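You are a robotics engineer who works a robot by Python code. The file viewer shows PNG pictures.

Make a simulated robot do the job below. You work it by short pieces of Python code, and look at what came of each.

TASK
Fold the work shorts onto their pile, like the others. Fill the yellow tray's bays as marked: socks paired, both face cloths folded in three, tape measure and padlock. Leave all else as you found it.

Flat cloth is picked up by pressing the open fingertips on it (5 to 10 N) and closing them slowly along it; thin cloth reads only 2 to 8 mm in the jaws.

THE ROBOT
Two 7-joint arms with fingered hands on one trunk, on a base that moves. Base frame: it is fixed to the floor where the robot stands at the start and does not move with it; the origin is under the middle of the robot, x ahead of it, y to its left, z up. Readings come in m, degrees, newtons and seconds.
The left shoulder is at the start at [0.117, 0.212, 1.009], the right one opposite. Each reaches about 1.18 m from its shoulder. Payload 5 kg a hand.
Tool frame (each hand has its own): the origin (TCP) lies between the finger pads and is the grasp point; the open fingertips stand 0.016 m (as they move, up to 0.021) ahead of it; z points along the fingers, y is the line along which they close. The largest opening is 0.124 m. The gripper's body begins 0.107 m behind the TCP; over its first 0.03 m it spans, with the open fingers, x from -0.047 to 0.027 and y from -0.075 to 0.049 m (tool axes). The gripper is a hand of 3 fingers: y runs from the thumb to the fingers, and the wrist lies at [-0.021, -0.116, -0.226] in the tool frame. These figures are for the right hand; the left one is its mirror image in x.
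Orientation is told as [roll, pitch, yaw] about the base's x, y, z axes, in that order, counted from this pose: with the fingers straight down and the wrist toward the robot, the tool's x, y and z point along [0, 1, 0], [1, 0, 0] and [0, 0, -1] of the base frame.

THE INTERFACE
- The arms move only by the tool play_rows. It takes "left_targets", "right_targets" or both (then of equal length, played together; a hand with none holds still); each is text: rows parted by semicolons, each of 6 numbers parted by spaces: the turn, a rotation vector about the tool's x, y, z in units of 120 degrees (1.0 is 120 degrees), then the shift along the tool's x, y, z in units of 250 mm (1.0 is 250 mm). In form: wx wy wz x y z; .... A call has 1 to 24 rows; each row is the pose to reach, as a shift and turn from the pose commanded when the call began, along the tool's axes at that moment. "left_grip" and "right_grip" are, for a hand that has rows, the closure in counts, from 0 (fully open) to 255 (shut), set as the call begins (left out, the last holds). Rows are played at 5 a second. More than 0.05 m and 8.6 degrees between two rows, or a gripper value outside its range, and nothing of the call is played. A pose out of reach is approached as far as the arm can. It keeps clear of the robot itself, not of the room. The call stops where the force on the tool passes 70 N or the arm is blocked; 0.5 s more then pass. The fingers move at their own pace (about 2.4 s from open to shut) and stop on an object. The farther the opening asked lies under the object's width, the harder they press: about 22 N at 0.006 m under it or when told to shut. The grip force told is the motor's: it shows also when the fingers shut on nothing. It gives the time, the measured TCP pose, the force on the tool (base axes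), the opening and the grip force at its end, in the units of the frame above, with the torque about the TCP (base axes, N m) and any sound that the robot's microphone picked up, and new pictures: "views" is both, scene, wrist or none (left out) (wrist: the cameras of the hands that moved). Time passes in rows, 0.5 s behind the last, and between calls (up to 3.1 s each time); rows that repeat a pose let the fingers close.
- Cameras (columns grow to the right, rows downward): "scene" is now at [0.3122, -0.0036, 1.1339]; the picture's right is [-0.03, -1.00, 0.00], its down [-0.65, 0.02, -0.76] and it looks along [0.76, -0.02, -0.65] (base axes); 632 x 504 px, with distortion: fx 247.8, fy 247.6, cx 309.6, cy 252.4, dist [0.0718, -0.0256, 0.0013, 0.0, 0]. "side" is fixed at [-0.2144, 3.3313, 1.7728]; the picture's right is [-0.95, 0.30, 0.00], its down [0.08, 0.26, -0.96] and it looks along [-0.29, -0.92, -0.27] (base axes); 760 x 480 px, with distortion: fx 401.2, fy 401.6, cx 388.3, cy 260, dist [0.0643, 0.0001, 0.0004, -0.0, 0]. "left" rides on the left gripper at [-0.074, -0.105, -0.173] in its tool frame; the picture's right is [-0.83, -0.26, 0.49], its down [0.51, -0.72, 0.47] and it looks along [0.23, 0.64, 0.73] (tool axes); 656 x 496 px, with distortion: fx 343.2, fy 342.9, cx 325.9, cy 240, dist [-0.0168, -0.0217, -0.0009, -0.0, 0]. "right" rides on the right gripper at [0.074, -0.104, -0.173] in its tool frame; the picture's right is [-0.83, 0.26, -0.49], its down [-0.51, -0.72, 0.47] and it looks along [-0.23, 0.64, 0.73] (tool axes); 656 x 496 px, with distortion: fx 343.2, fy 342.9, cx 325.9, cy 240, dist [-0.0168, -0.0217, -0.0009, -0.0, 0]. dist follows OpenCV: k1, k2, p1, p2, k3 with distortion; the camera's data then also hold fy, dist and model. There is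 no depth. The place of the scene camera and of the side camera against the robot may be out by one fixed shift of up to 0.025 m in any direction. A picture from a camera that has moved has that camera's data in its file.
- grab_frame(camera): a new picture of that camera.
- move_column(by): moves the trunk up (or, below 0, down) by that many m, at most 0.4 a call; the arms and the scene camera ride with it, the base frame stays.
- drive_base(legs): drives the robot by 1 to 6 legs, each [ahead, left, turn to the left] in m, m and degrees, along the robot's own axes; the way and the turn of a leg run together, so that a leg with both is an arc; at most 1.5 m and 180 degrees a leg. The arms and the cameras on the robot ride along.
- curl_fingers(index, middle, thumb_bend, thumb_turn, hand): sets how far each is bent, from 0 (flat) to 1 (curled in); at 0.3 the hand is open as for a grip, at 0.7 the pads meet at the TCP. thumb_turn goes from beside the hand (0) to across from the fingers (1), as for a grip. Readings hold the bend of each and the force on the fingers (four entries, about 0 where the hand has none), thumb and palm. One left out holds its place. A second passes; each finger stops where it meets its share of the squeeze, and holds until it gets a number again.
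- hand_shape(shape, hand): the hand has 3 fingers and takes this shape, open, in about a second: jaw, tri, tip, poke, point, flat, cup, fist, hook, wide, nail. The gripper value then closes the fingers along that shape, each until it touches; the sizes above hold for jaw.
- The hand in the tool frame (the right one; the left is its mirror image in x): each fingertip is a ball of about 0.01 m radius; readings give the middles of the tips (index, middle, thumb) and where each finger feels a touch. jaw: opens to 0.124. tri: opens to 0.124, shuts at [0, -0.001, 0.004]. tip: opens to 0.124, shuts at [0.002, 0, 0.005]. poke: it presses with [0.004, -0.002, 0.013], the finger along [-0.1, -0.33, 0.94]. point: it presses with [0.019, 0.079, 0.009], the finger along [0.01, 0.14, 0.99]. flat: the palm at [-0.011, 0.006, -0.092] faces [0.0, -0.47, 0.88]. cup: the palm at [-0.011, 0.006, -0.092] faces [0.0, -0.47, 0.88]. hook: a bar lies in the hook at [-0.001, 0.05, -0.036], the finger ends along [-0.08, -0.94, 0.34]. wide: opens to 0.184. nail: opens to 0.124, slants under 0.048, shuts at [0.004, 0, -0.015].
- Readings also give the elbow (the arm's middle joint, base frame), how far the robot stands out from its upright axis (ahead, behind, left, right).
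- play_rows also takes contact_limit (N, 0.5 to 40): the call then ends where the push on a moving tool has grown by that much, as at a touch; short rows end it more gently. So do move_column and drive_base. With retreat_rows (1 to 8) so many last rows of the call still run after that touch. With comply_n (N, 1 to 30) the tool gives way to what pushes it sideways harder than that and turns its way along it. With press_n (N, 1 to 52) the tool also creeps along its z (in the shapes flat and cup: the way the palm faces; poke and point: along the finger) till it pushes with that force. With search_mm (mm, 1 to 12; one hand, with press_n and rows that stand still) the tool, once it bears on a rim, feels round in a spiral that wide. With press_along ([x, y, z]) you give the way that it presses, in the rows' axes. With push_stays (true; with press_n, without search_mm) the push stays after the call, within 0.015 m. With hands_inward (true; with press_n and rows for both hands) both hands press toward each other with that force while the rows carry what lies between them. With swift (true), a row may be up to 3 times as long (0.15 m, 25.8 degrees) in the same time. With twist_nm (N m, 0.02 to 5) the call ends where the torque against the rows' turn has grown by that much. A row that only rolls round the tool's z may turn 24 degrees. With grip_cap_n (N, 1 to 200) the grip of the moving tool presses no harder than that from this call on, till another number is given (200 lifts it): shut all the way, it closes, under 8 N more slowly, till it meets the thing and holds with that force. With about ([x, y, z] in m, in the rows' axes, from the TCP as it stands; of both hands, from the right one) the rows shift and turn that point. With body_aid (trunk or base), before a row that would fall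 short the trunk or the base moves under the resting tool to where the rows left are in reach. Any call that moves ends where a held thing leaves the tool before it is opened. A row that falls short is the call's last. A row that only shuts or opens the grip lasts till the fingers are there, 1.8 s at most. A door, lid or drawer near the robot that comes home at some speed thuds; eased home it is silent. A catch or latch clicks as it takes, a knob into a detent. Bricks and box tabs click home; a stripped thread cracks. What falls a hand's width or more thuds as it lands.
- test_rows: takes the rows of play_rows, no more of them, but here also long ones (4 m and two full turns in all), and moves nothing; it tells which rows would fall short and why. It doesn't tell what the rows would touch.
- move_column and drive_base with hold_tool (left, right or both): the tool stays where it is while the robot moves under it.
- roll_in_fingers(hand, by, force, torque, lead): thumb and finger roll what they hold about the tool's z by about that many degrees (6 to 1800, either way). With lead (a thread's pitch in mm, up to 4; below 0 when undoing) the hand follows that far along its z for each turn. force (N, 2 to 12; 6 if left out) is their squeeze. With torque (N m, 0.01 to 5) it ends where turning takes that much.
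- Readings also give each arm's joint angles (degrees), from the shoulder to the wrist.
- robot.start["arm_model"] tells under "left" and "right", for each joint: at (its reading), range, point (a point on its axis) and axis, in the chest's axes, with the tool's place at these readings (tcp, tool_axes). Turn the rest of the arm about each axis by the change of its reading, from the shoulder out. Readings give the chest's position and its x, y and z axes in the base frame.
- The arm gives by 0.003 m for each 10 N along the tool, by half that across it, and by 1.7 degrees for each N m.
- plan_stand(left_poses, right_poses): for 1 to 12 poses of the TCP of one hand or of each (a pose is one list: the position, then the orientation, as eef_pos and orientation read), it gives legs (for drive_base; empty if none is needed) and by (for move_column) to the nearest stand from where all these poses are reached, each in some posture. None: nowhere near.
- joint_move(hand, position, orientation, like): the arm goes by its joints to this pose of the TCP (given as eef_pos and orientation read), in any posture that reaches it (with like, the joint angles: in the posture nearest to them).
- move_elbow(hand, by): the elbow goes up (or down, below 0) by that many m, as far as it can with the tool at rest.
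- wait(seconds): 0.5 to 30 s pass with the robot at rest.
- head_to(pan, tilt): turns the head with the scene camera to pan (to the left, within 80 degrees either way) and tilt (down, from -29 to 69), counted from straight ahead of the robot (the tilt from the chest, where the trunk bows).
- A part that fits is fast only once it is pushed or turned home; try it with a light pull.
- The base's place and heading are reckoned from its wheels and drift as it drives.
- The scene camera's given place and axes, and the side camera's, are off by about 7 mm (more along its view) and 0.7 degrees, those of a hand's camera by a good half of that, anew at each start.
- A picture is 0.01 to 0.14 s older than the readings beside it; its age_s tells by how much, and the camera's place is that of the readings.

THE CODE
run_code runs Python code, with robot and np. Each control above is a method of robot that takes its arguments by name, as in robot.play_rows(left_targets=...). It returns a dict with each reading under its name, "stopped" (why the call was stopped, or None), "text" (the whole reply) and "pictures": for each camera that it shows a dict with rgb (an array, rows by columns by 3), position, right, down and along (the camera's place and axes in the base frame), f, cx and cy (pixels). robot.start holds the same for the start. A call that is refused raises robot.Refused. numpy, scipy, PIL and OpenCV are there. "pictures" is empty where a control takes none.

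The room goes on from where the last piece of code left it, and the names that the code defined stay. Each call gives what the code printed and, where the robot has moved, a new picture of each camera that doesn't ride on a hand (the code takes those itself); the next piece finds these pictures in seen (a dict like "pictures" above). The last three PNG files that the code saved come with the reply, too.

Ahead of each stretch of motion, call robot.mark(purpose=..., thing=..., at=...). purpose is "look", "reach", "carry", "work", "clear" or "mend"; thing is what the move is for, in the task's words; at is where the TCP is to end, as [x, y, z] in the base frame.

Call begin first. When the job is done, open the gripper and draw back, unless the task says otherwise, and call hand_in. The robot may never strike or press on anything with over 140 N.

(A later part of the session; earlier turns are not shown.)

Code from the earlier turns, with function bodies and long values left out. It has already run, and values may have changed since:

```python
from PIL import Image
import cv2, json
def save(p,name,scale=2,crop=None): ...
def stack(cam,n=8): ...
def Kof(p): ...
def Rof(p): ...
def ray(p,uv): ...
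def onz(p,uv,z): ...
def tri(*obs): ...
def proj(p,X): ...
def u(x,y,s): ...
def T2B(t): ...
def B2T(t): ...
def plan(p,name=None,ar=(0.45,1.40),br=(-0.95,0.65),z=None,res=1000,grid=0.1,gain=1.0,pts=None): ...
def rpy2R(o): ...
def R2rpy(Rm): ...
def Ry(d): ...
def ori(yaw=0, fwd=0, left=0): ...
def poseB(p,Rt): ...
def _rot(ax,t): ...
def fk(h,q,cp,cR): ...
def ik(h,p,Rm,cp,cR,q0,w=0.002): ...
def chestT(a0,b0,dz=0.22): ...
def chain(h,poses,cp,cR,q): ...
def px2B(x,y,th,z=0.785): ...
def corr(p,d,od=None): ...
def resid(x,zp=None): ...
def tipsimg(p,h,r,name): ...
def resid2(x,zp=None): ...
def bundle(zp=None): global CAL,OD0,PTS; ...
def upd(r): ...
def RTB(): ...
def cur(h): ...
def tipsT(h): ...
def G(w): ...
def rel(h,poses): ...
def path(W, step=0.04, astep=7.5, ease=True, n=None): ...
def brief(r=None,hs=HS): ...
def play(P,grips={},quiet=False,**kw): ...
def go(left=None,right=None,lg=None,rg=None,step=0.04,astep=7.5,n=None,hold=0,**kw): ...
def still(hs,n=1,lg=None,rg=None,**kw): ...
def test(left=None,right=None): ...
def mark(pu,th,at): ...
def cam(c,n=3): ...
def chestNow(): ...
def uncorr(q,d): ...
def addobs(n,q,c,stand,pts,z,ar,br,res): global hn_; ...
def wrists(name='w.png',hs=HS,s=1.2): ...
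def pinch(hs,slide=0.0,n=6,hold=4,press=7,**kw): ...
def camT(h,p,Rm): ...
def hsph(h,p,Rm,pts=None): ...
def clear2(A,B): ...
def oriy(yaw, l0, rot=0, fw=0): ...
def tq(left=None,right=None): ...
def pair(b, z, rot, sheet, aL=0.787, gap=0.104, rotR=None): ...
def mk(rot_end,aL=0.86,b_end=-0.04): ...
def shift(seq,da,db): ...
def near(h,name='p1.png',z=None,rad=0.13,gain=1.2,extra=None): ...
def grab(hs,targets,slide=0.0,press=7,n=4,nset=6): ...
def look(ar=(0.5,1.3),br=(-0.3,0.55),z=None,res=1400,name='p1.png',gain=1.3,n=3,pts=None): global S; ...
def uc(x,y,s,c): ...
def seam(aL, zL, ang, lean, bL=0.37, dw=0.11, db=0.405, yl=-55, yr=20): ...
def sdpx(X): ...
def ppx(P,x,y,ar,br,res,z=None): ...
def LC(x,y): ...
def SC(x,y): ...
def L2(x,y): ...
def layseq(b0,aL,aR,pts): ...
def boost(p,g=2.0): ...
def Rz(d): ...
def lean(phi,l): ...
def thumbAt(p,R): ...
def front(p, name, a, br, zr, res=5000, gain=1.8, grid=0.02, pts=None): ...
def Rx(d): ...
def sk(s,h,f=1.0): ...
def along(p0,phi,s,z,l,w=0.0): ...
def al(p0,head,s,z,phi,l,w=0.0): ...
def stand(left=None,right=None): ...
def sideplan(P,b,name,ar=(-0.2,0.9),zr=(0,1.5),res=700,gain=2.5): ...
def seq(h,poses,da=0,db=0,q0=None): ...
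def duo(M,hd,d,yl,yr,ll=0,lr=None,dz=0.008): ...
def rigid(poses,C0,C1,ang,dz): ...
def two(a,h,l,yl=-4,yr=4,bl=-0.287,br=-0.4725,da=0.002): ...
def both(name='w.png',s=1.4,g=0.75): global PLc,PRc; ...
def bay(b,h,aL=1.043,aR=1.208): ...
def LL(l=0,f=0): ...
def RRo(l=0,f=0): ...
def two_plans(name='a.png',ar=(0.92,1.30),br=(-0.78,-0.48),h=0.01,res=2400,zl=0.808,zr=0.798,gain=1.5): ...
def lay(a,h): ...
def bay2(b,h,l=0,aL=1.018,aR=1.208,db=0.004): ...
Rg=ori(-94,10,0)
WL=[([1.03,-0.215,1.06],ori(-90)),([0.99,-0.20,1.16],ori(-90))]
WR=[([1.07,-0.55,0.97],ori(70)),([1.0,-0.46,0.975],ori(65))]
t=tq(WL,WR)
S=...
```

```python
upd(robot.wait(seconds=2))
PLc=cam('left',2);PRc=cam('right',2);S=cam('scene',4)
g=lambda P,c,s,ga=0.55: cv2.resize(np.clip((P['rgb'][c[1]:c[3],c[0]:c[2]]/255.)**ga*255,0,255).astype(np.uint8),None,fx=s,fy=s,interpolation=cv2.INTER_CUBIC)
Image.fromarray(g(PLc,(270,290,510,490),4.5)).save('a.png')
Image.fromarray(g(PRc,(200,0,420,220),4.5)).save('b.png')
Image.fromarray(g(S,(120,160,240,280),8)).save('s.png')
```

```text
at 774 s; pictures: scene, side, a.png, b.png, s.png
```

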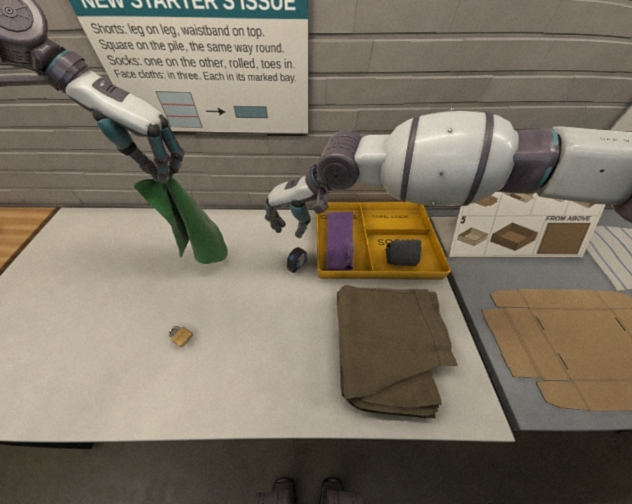

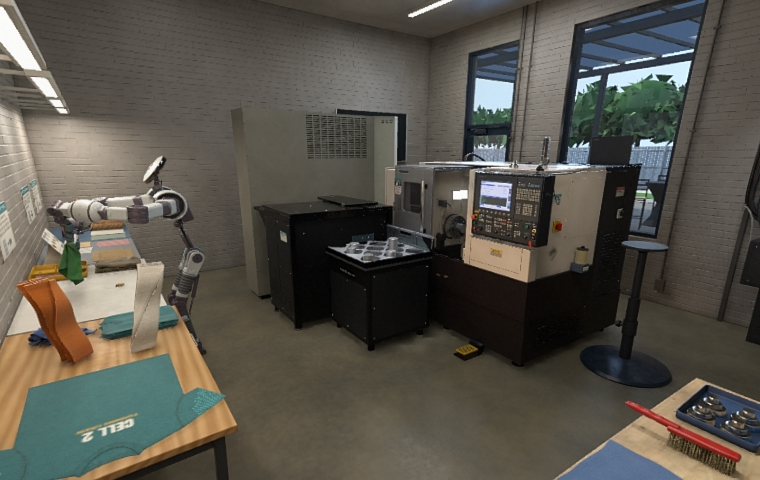

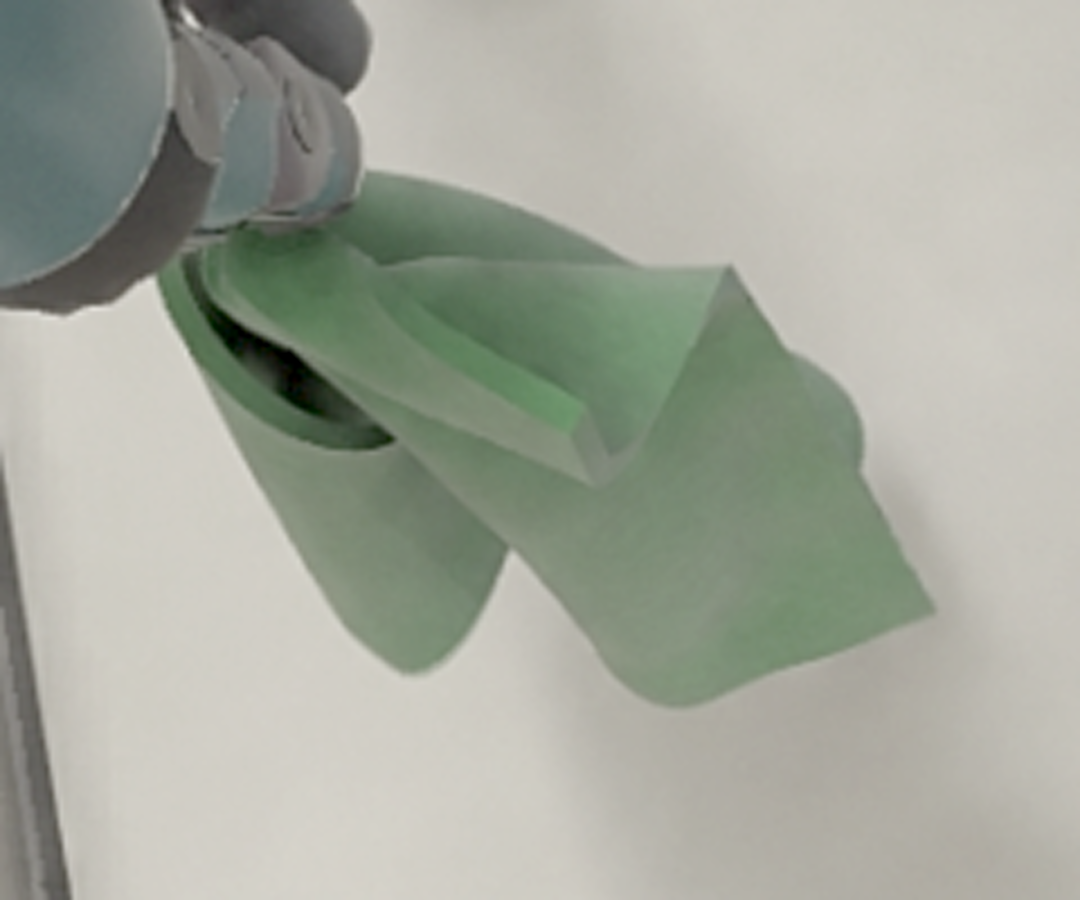

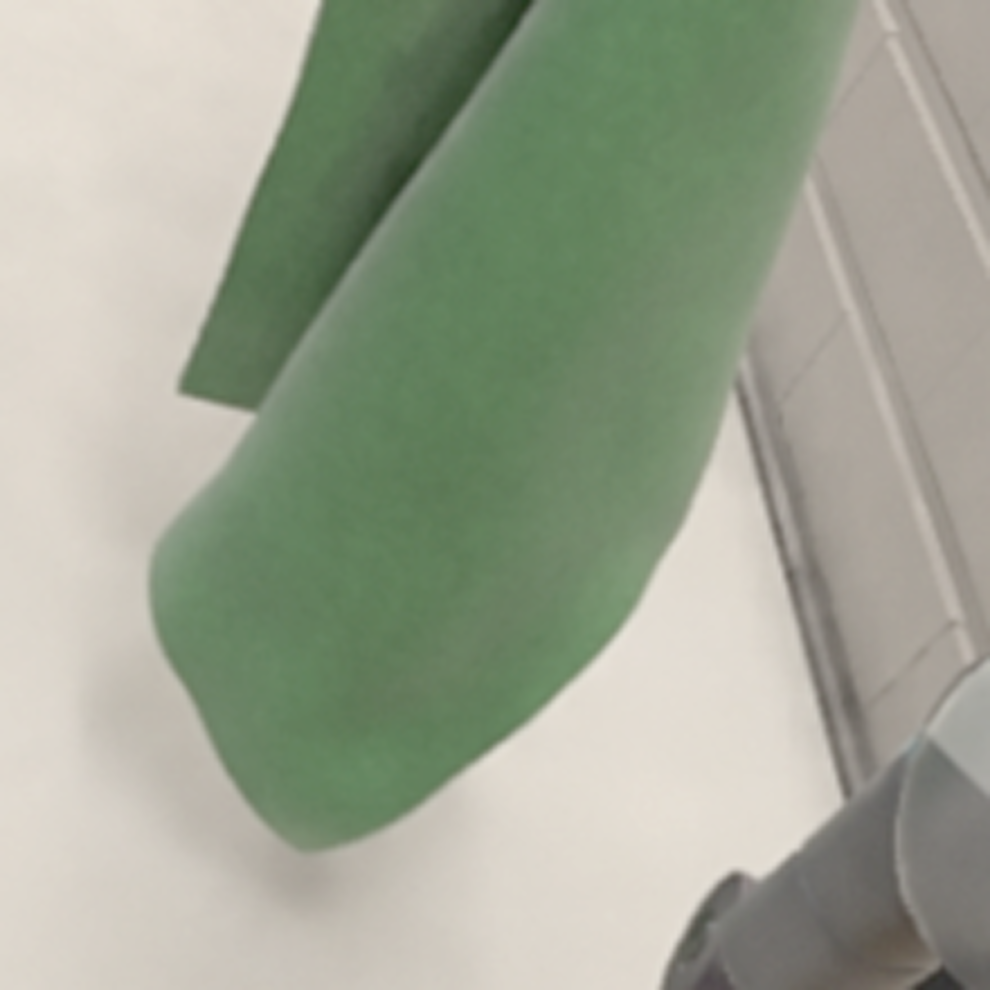

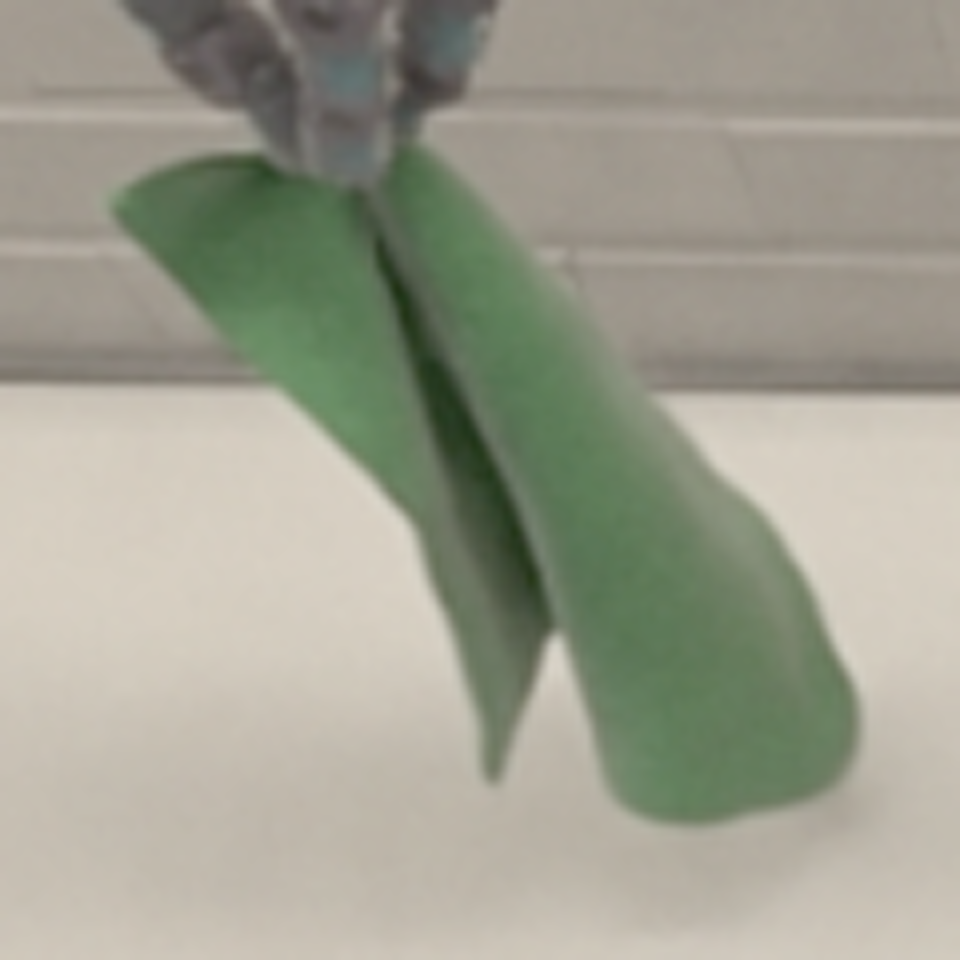

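```python
X,e=tri((PLc,(270+935/4.5,290+610/4.5)),(PRc,(200+180/4.5,390/4.5)),(S,(120+492/8,160+783/8))); G2=B2T(X); print(G2.round(3),e, G2-cur('left')[0])
X,e=tri((PLc,(270+730/4.5,290+265/4.5)),(S,(120+415/8,160+525/8))); print('kink',B2T(X).round(3),e)
X,e=tri((PLc,(270+585/4.5,290+450/4.5)),(S,(120+112/8,160+208/8))); print('G1',B2T(X).round(3),e)
WL=[([0.985,-0.20,1.175],ori(-45)),([0.98,-0.195,1.18],ori(0))]
WR=[([0.97,-0.42,0.975],ori(35,0,25)),([0.94,-0.36,0.97],ori(0,0,55))]
print(tq(WL,WR+[([0.94,-0.24,0.945],ori(0,0,60))][:0]))
print(tq(None,WR+[([0.94,-0.24,0.945],ori(0,0,60))]))
print(seq('left',WL)); print(seq('right',WR))
```

```text
[ 0.971 -0.139  0.878] [0.0013, 0.0036, 0.0044] [-0.0205  0.0624 -0.2818]
kink [ 0.955 -0.185  1.038] [0.0043, 0.0043]
G1 [ 0.97  -0.144  1.137] [0.0019, 0.0019]
every row is in reach
every row is in reach
[ 0.98 -0.2   1.18] e=0mm 0deg q=[112  73 -89 113  98 -59  -6] elb=[0.56 0.15 1.36]
[ 0.98 -0.2   1.18] e=0mm 0deg q=[114  73 -90 124  67 -72  55] elb=[0.56 0.15 1.36]
[ 0.97 -0.42  0.98] e=0mm 0deg q=[ 78  41 -82 115  40 -40  58] elb=[ 0.73 -1.    1.16]
[ 0.94 -0.36  0.97] e=0mm 0deg q=[ 51  33 -62 118  20 -45  98] elb=[ 0.64 -0.95  1.01]
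at 774 s; pictures: scene, side
```

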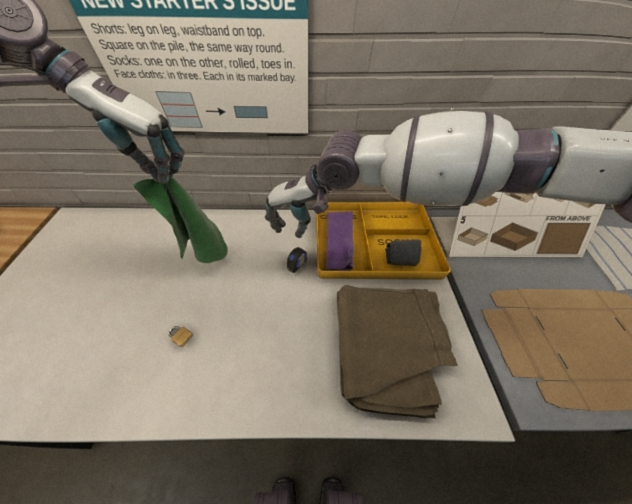

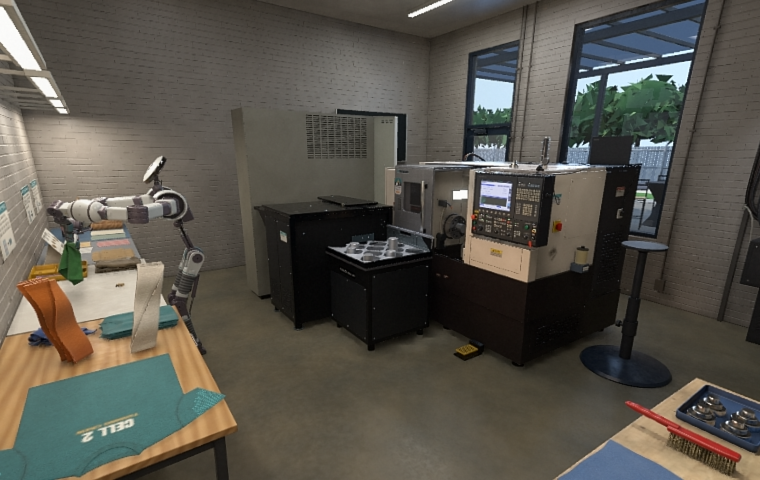

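```python
WL=[([0.988,-0.20,1.19],ori(-45)),([0.985,-0.195,1.205],ori(0))]
WR=[([0.965,-0.40,0.98],ori(33,0,25)),([0.925,-0.31,0.985],ori(0,0,52))]
t=tq(WL,WR);print(t)
if 'short' not in t:
    mark('reach','green face cloth: its second corner',[0.923,-0.19,0.955])
    go(left=WL,right=WR,rg=G(0.04),step=0.03,astep=5)
    upd(robot.wait(seconds=1.5))
    PLc=cam('left',1);PRc=cam('right',1);S=cam('scene',3)
    Image.fromarray(np.hstack([g(PLc,(0,0,656,496),1.4,0.7),g(PRc,(0,0,656,496),1.4,0.7)])).save('w.png')
    Image.fromarray(g(S,(90,130,290,310),5,0.6)).save('s.png')
```

```text
every row is in reach
L [ 0.9855 -0.195   1.205 ] z [ 0.  0. -1.] y [ 1. -0.  0.] w 0.0 gf 21.8 F [-0.7  0.4 -1. ] ff [0.0, 0.1, 0.0, 0.0, 0.0, 0.0] q [118  72 -91 123  69 -73  54] elb [0.57 0.15 1.38]
R [ 0.9255 -0.3101  0.9848] z [ 0.    0.79 -0.62] y [1. 0. 0.] w 0.0398 gf 0.0 F [-0.  -0.4 -0.5] ff [0.1, 0.1, 0.0, 0.0, 0.0, 0.0] q [ 57  28 -68 119  17 -53 103] elb [ 0.68 -0.92  1.02]
  > left joints allow a turn about the tool's z of: [210.0, -130.0]
  > right joints allow a turn about the tool's z of: [110.0, -340.0]
at 781 s; pictures: scene, side, w.png, s.png
```

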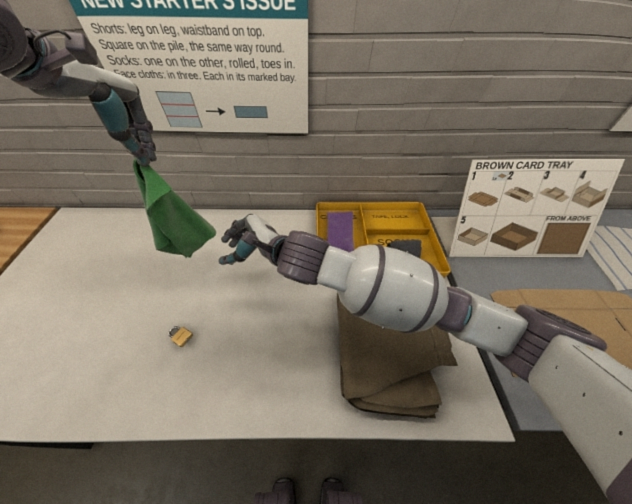

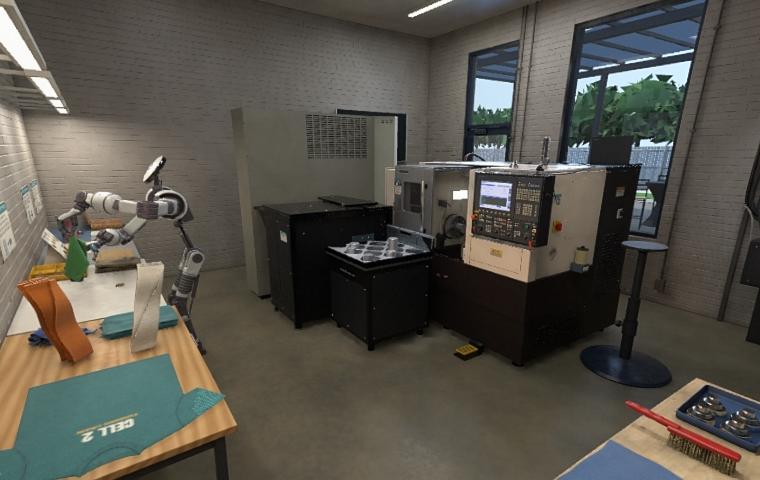

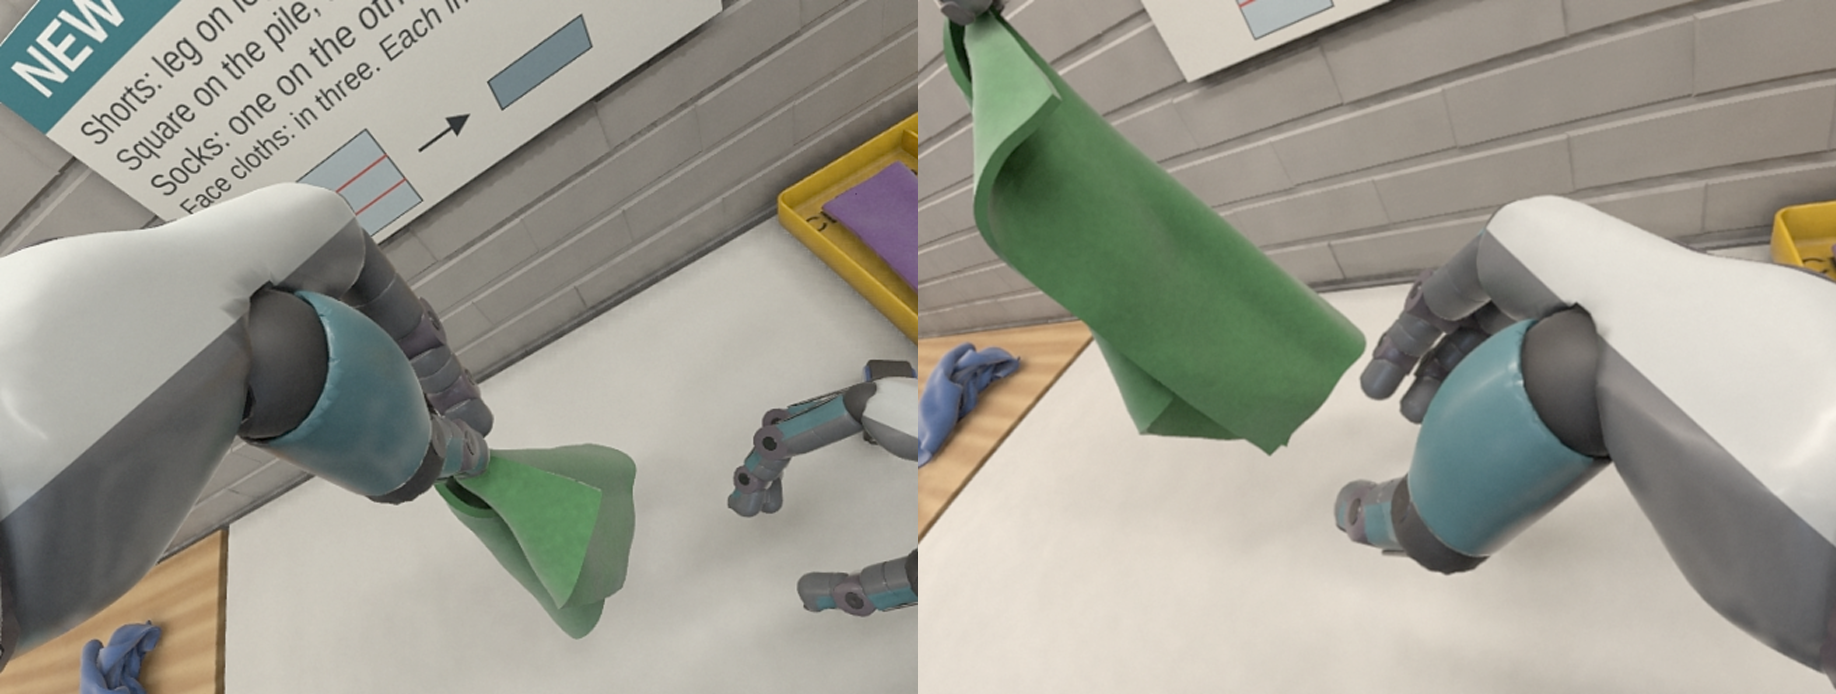

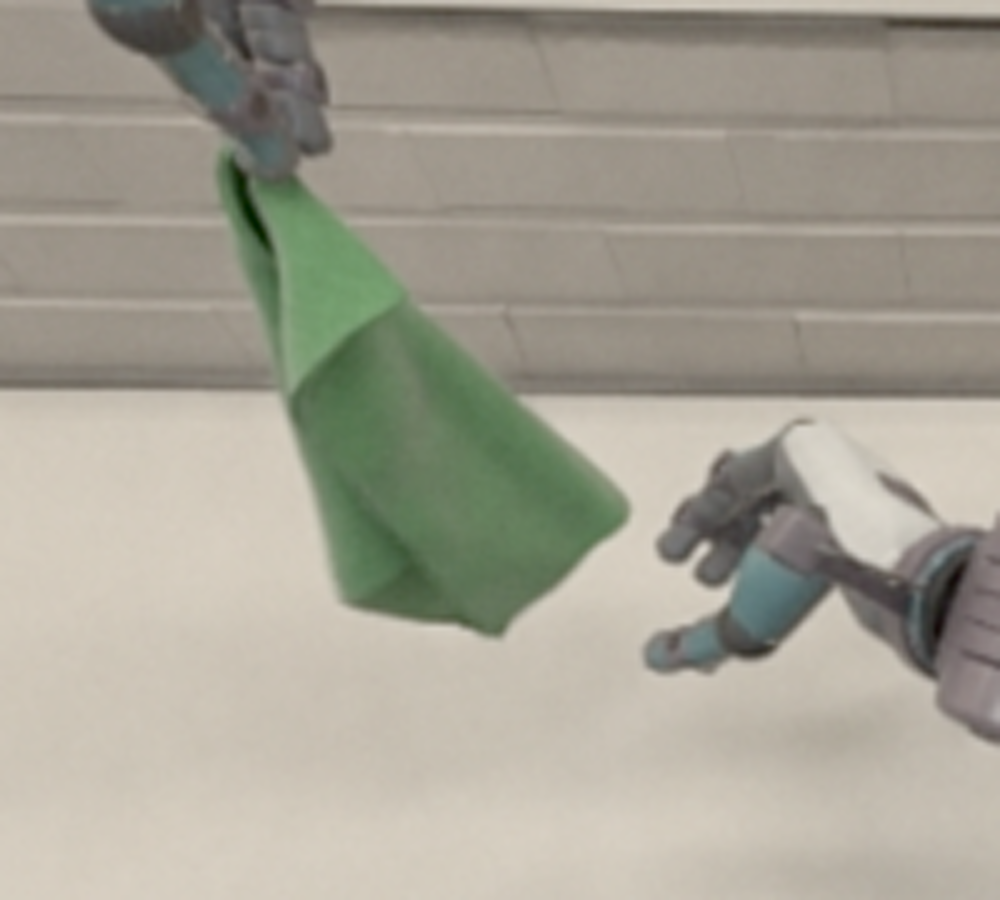

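```python
PLc=cam('left',3);PRc=cam('right',3);S=cam('scene',4)
Image.fromarray(g(PLc,(290,290,490,480),5,0.7)).save('a.png')
Image.fromarray(g(PRc,(110,180,350,350),5,0.7)).save('b.png')
SD=robot.grab_frame(camera='side')['pictures']['side']; sideplan(SD,-0.2,'c.png',ar=(0.8,1.2),zr=(0.8,1.25),res=2000,gain=1.4)
X,e=tri((PRc,(252.9,323.6)),(S,(189.4,257))); print('tip',B2T(X).round(3),e)
X,e=tri((PRc,(319,246)),(S,(90+630/5,130+512/5))); print('fold',B2T(X).round(3),e)
X,e=tri((PRc,(159,310)),(S,(90+345/5,130+603/5))); print('left',B2T(X).round(3),e)
```

```text
tip [ 0.979 -0.155  0.872] [0.0035, 0.0035]
fold [ 1.081 -0.21   0.879] [0.0032, 0.0032]
left [ 0.934 -0.125  0.961] [0.0018, 0.0018]
at 783 s; pictures: a.png, b.png, c.png
```

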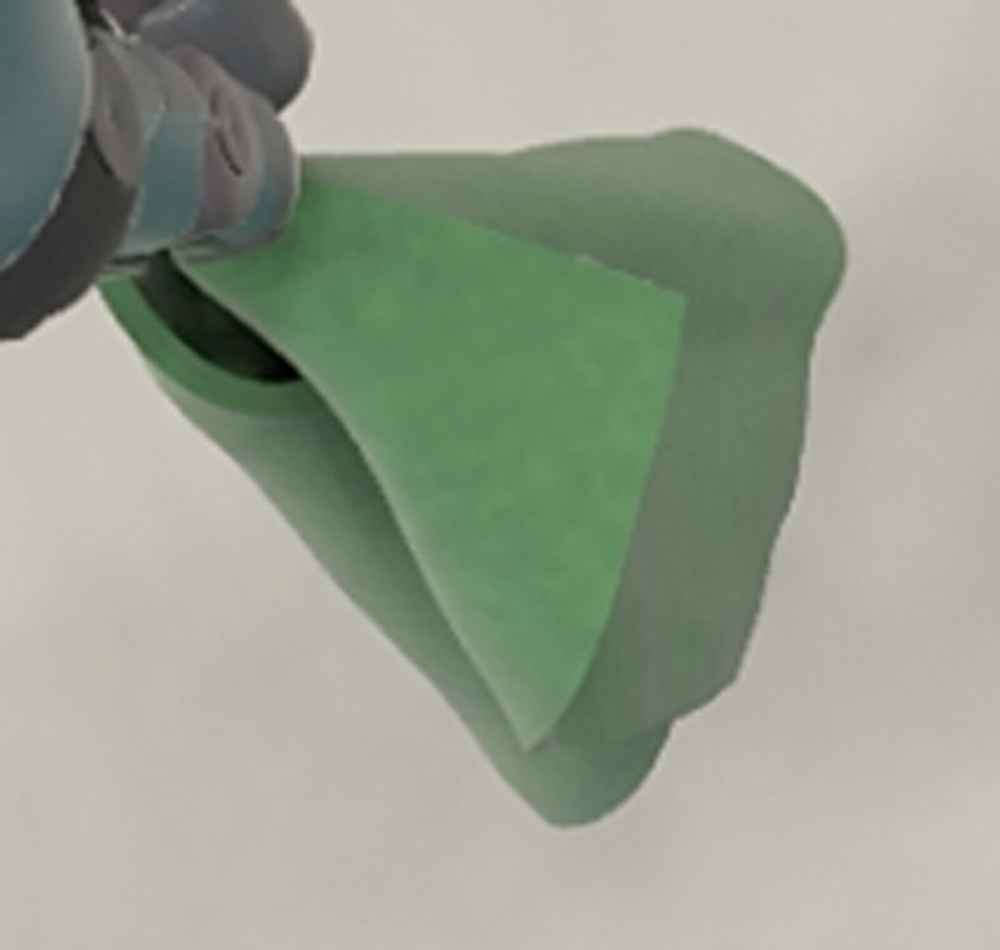

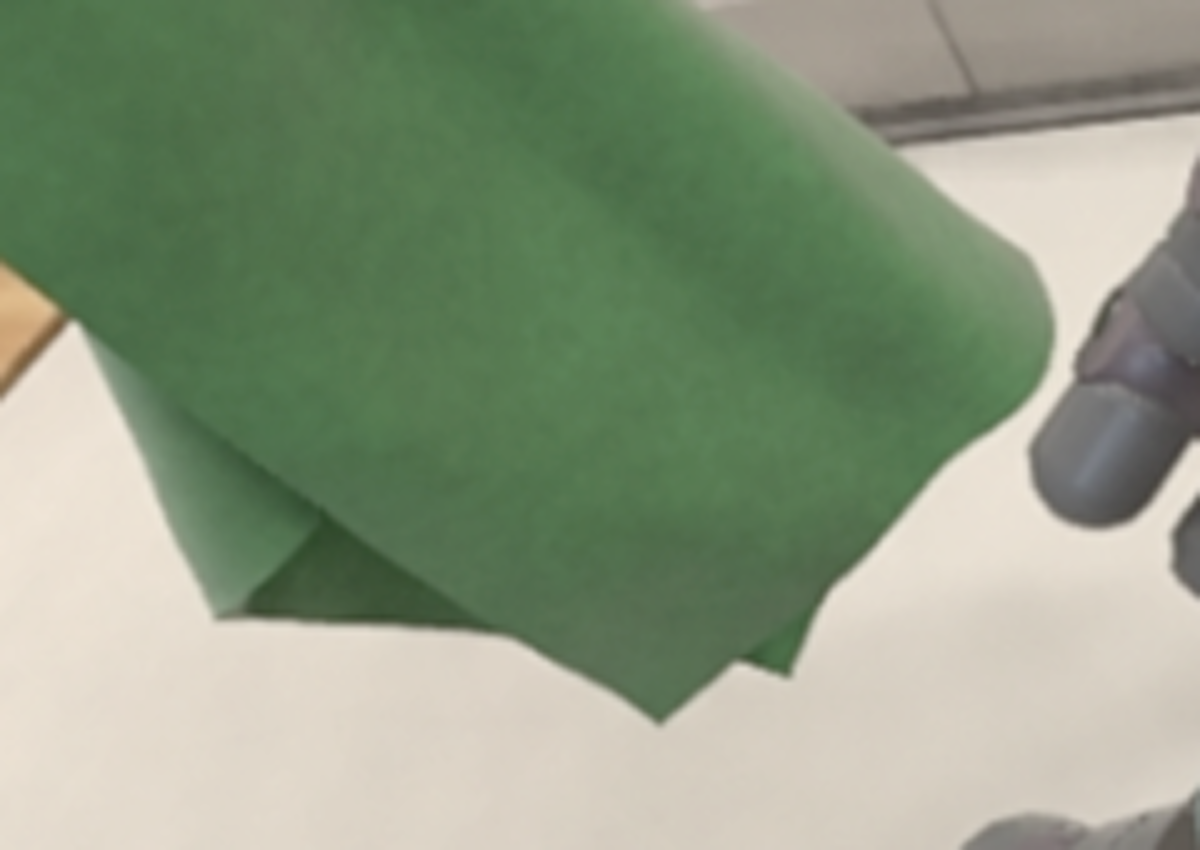

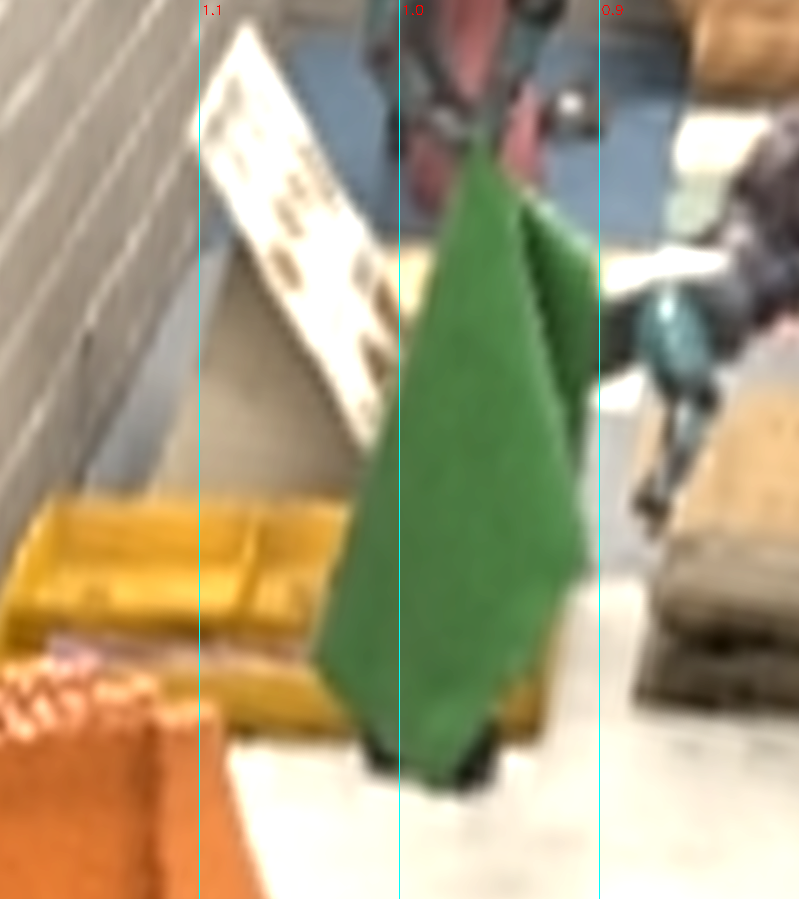

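```python
X,e=tri((PLc,(437,426)),(PRc,(242,324.4))); print('G2',B2T(X).round(3),e); G2=B2T(X)
X,e=tri((PLc,(290+565/5,290+828/5)),(PRc,(110+218/5,180+615/5))); print('pleat',B2T(X).round(3),e)
X,e=tri((PLc,(290+845/5,290+250/5)),(PRc,(110+1045/5,180+370/5))); print('fold',B2T(X).round(3),e)
X,e=tri((PLc,(290+685/5,290+297/5)),(PRc,((1058-918)/1.4,97/1.4))); print('G1',B2T(X).round(3),e)
X,e=tri((PLc,(290+530/5,290+748/5)),(PRc,((975-918)/1.4,205/1.4))); print('kink',B2T(X).round(3),e)
for z in (0.86,0.875,0.89,0.905): print('G3',z,B2T(onz(PRc,(110+158,180+135),z)).round(3))
print('G2 in scene',proj(S,T2B(G2)), 'side',proj(SD,T2B(G2)))
Image.fromarray(g(S,(140,205,230,270),11,0.6)).save('s.png')
```

```text
G2 [ 0.95  -0.173  0.906] [0.0056, 0.0056]
pleat [ 0.924 -0.142  0.981] [0.0027, 0.0027]
fold [ 1.022 -0.245  0.928] [0.0042, 0.0042]
G1 [ 0.957 -0.232  1.142] [0.0001, 0.0001]
kink [ 0.922 -0.188  1.125] [0.0058, 0.0058]
G3 0.86 [ 0.995 -0.164  0.86 ]
G3 0.875 [ 0.985 -0.176  0.875]
G3 0.89 [ 0.976 -0.188  0.89 ]
G3 0.905 [ 0.967 -0.201  0.905]
G2 in scene [[188.6648 259.2037]] side [[ 82.1358 274.4252]]
at 783 s; pictures: s.png
```

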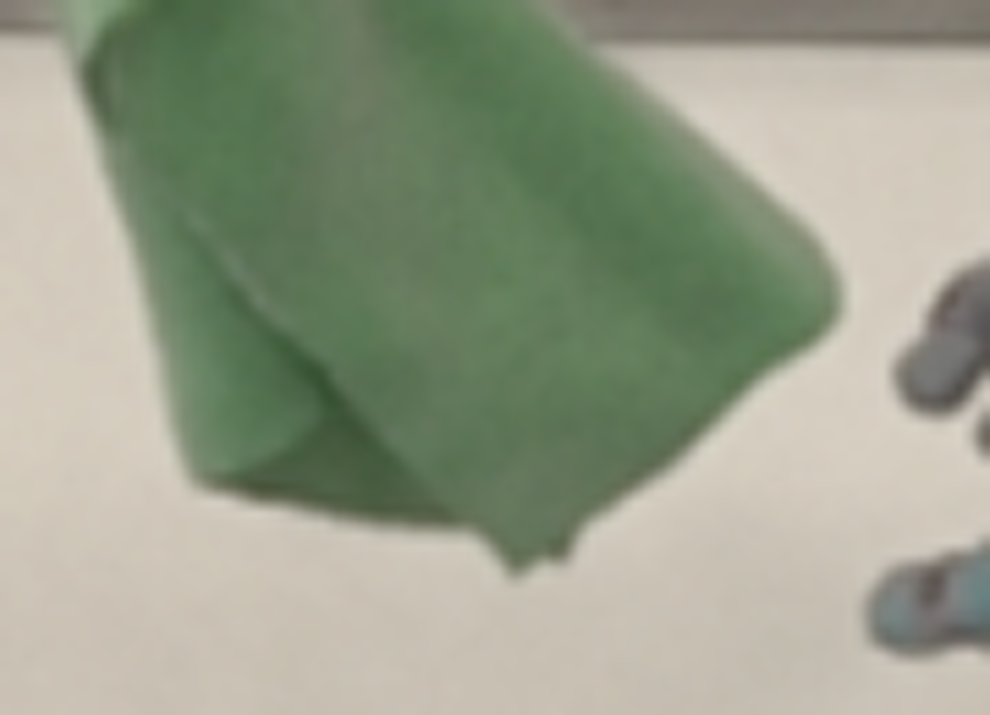

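```python
WL=[([0.99,-0.205,1.213],ori(22)),([0.995,-0.215,1.22],ori(45))]
WR=[([0.895,-0.28,0.985],ori(45,32,32)),([0.885,-0.225,0.985],ori(90,55,0))]
t=tq(WL,WR);print(t); print(tq(None,WR+[([0.985,-0.225,0.95],ori(90,55,0))]))
print(seq('right',WR+[([0.985,-0.225,0.95],ori(90,55,0))]))
if 'short' not in t:
    go(left=WL,right=WR,rg=G(0.036),step=0.02,astep=6)
    upd(robot.wait(seconds=1.5))
    PLc=cam('left',1);PRc=cam('right',1);S=cam('scene',3)
    Image.fromarray(np.hstack([g(PLc,(0,0,656,496),1.4,0.7),g(PRc,(0,0,656,496),1.4,0.7)])).save('w.png')
    Image.fromarray(g(S,(90,130,290,310),5,0.6)).save('s.png')
```

```text
every row is in reach
every row is in reach
[ 0.9  -0.28  0.98] e=0mm 0deg q=[ 62  25 -85 122 -25 -57  78] elb=[ 0.71 -0.89  1.03]
[ 0.88 -0.22  0.98] e=0mm 0deg q=[  95    7 -109  117    6  -68   26] elb=[ 0.85 -0.75  1.24]
[ 0.98 -0.22  0.95] e=0mm 0deg q=[  95    9 -109  105    5  -54   24] elb=[ 0.85 -0.76  1.23]
L [ 0.9953 -0.215   1.2205] z [-0. -0. -1.] y [ 0.71  0.7  -0.  ] w 0.0 gf 22.2 F [-1.2  0.5 -1.6] ff [0.0, 0.0, 0.1, 0.0, 0.0, 0.0] q [ 120   58  -92  120   65 -104  101] elb [0.66 0.09 1.41]
R [ 0.885  -0.2256  0.9849] z [ 0.82  0.   -0.57] y [0.   1.   0.01] w 0.036 gf 0.0 F [ 0.1 -0.6 -0.1] ff [0.0, 0.0, 0.1, 0.0, 0.0, 0.0] q [  95    7 -108  117    5  -68   26] elb [ 0.85 -0.75  1.24]
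  > left joints allow a turn about the tool's z of: [260.0, -80.0]
  > right joints allow a turn about the tool's z of: [170.0, -160.0]
at 790 s; pictures: scene, side, w.png, s.png
```

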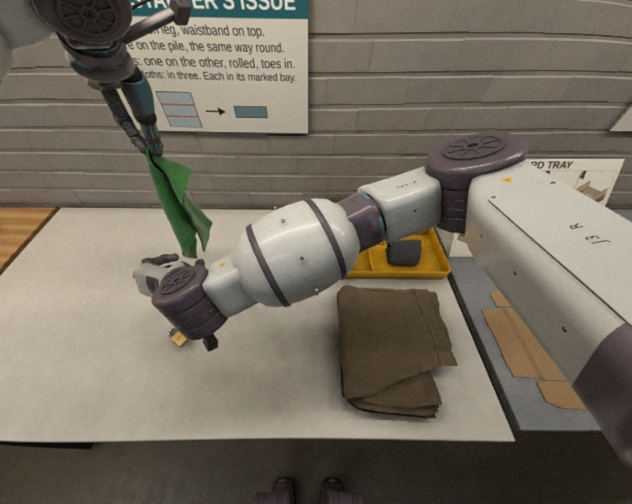

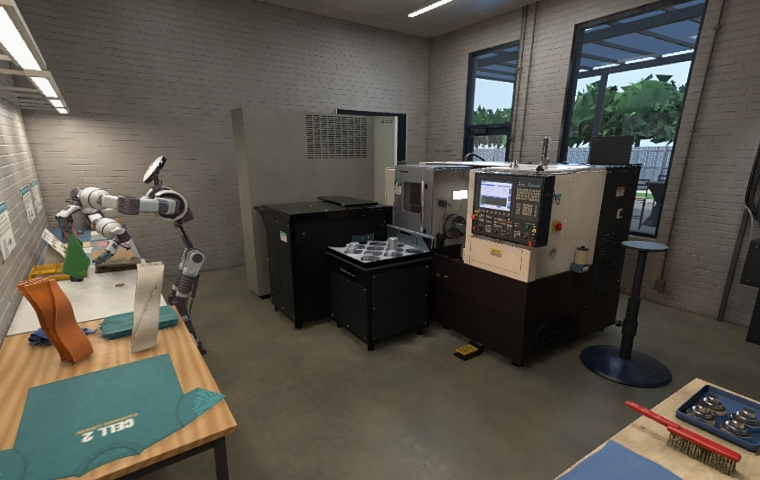

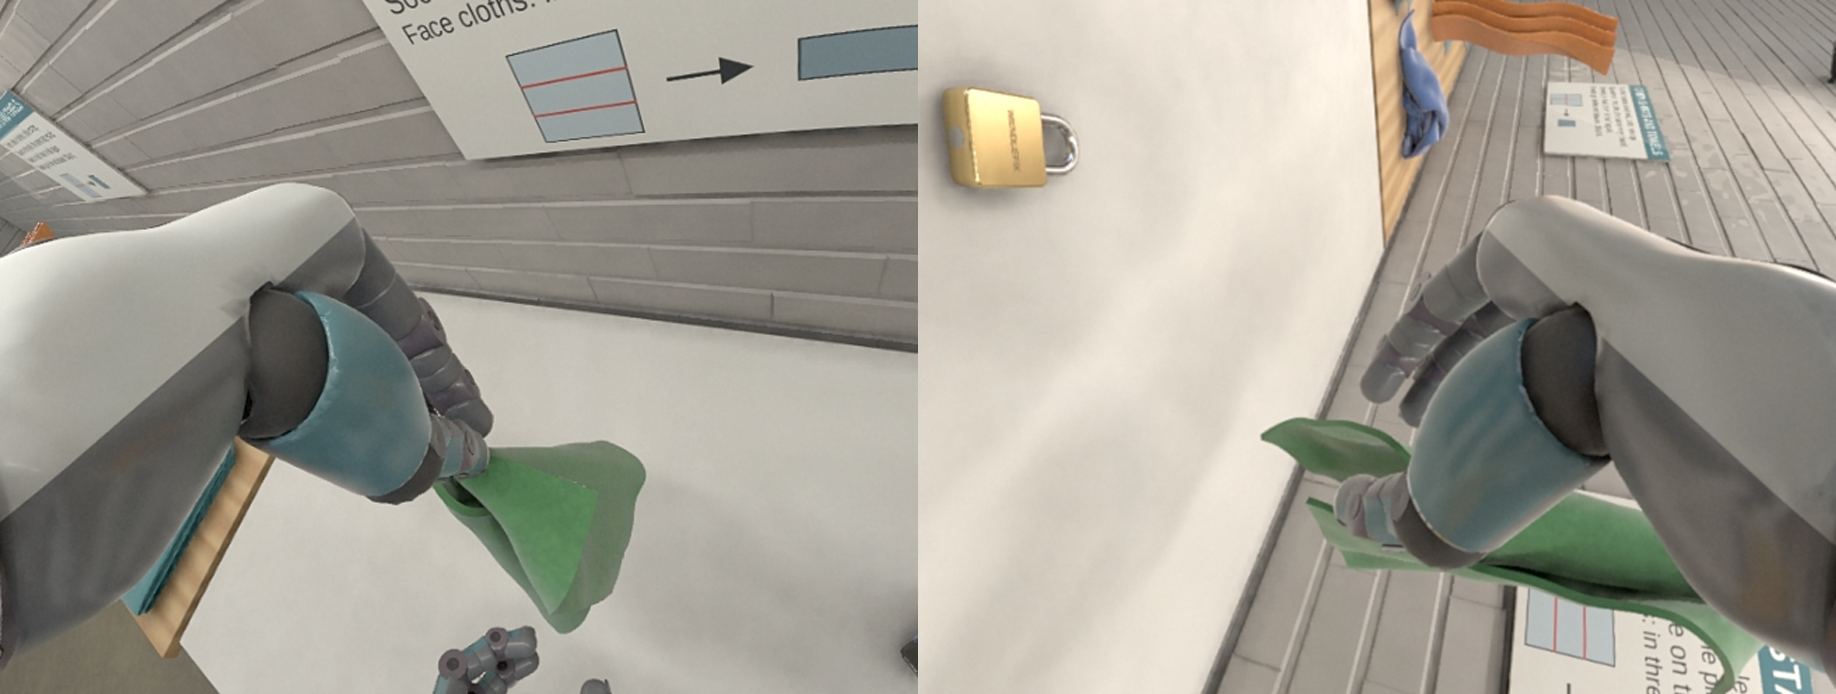

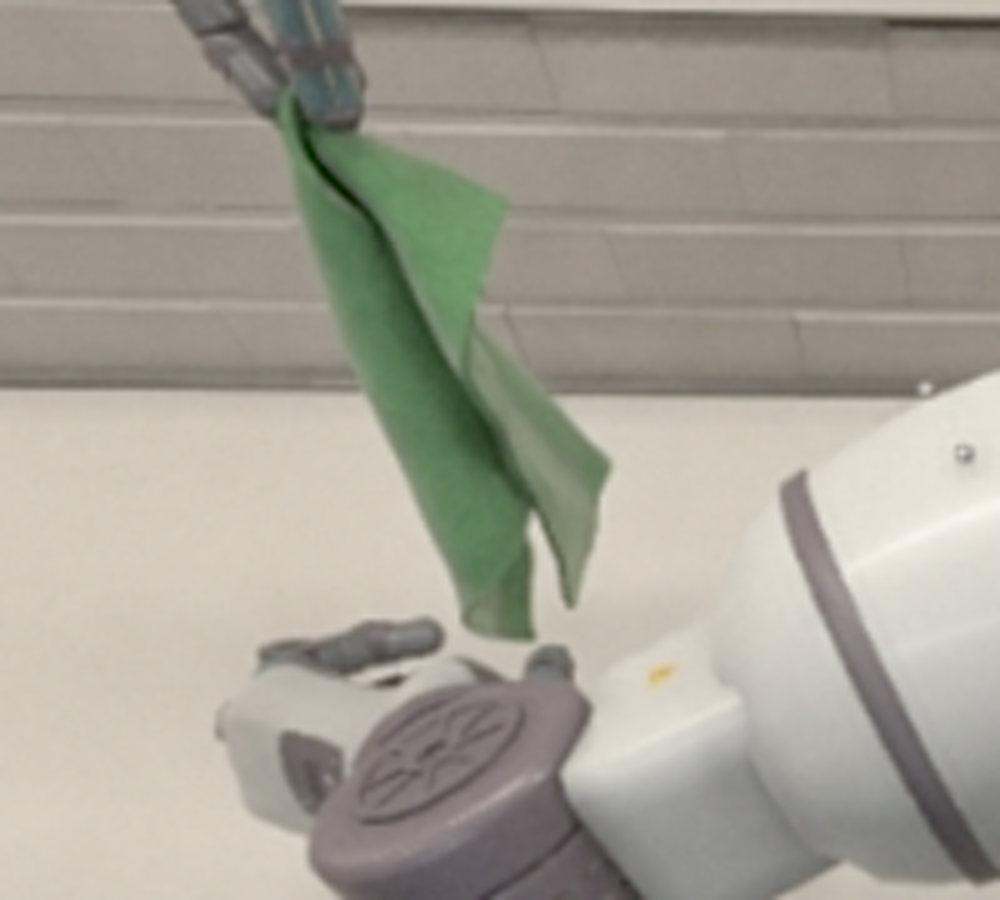

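```python
PLc=cam('left',2);PRc=cam('right',2);S=cam('scene',3)
Image.fromarray(g(PRc,(230,270,600,496),3.5,0.7)).save('b.png')
Image.fromarray(g(PLc,(290,290,490,496),5,0.7)).save('a.png')
X,e=tri((PRc,(278.6,357.9)),(S,(204.4,251.4))); print('G2',B2T(X).round(3),e); G2=B2T(X)
X,e=tri((PRc,(245,311.4)),(S,(196.6,258))); print('G3',B2T(X).round(3),e)
X,e=tri((PRc,((1347-918)/1.4,567/1.4)),(S,(90+610/5,130+465/5))); print('fold',B2T(X).round(3),e)
X,e=tri((PRc,(278.6,357.9)),(PLc,(612/1.4,592/1.4))); print('G2 LR',B2T(X).round(3),e)
print(tipsT('right').round(3), B2T(PRc['position']).round(3))
```

```text
G2 [ 0.947 -0.234  0.945] [0.0047, 0.0047]
G3 [ 0.963 -0.193  0.894] [0.0058, 0.0058]
fold [ 1.039 -0.236  0.958] [0.0055, 0.0055]
G2 LR [ 0.953 -0.234  0.942] [0.0025, 0.0025]
[[ 0.884 -0.197  0.976]
 [ 0.898 -0.198  0.994]
 [ 0.887 -0.254  0.983]] [ 0.699 -0.331  1.023]
at 790 s; pictures: b.png, a.png
```

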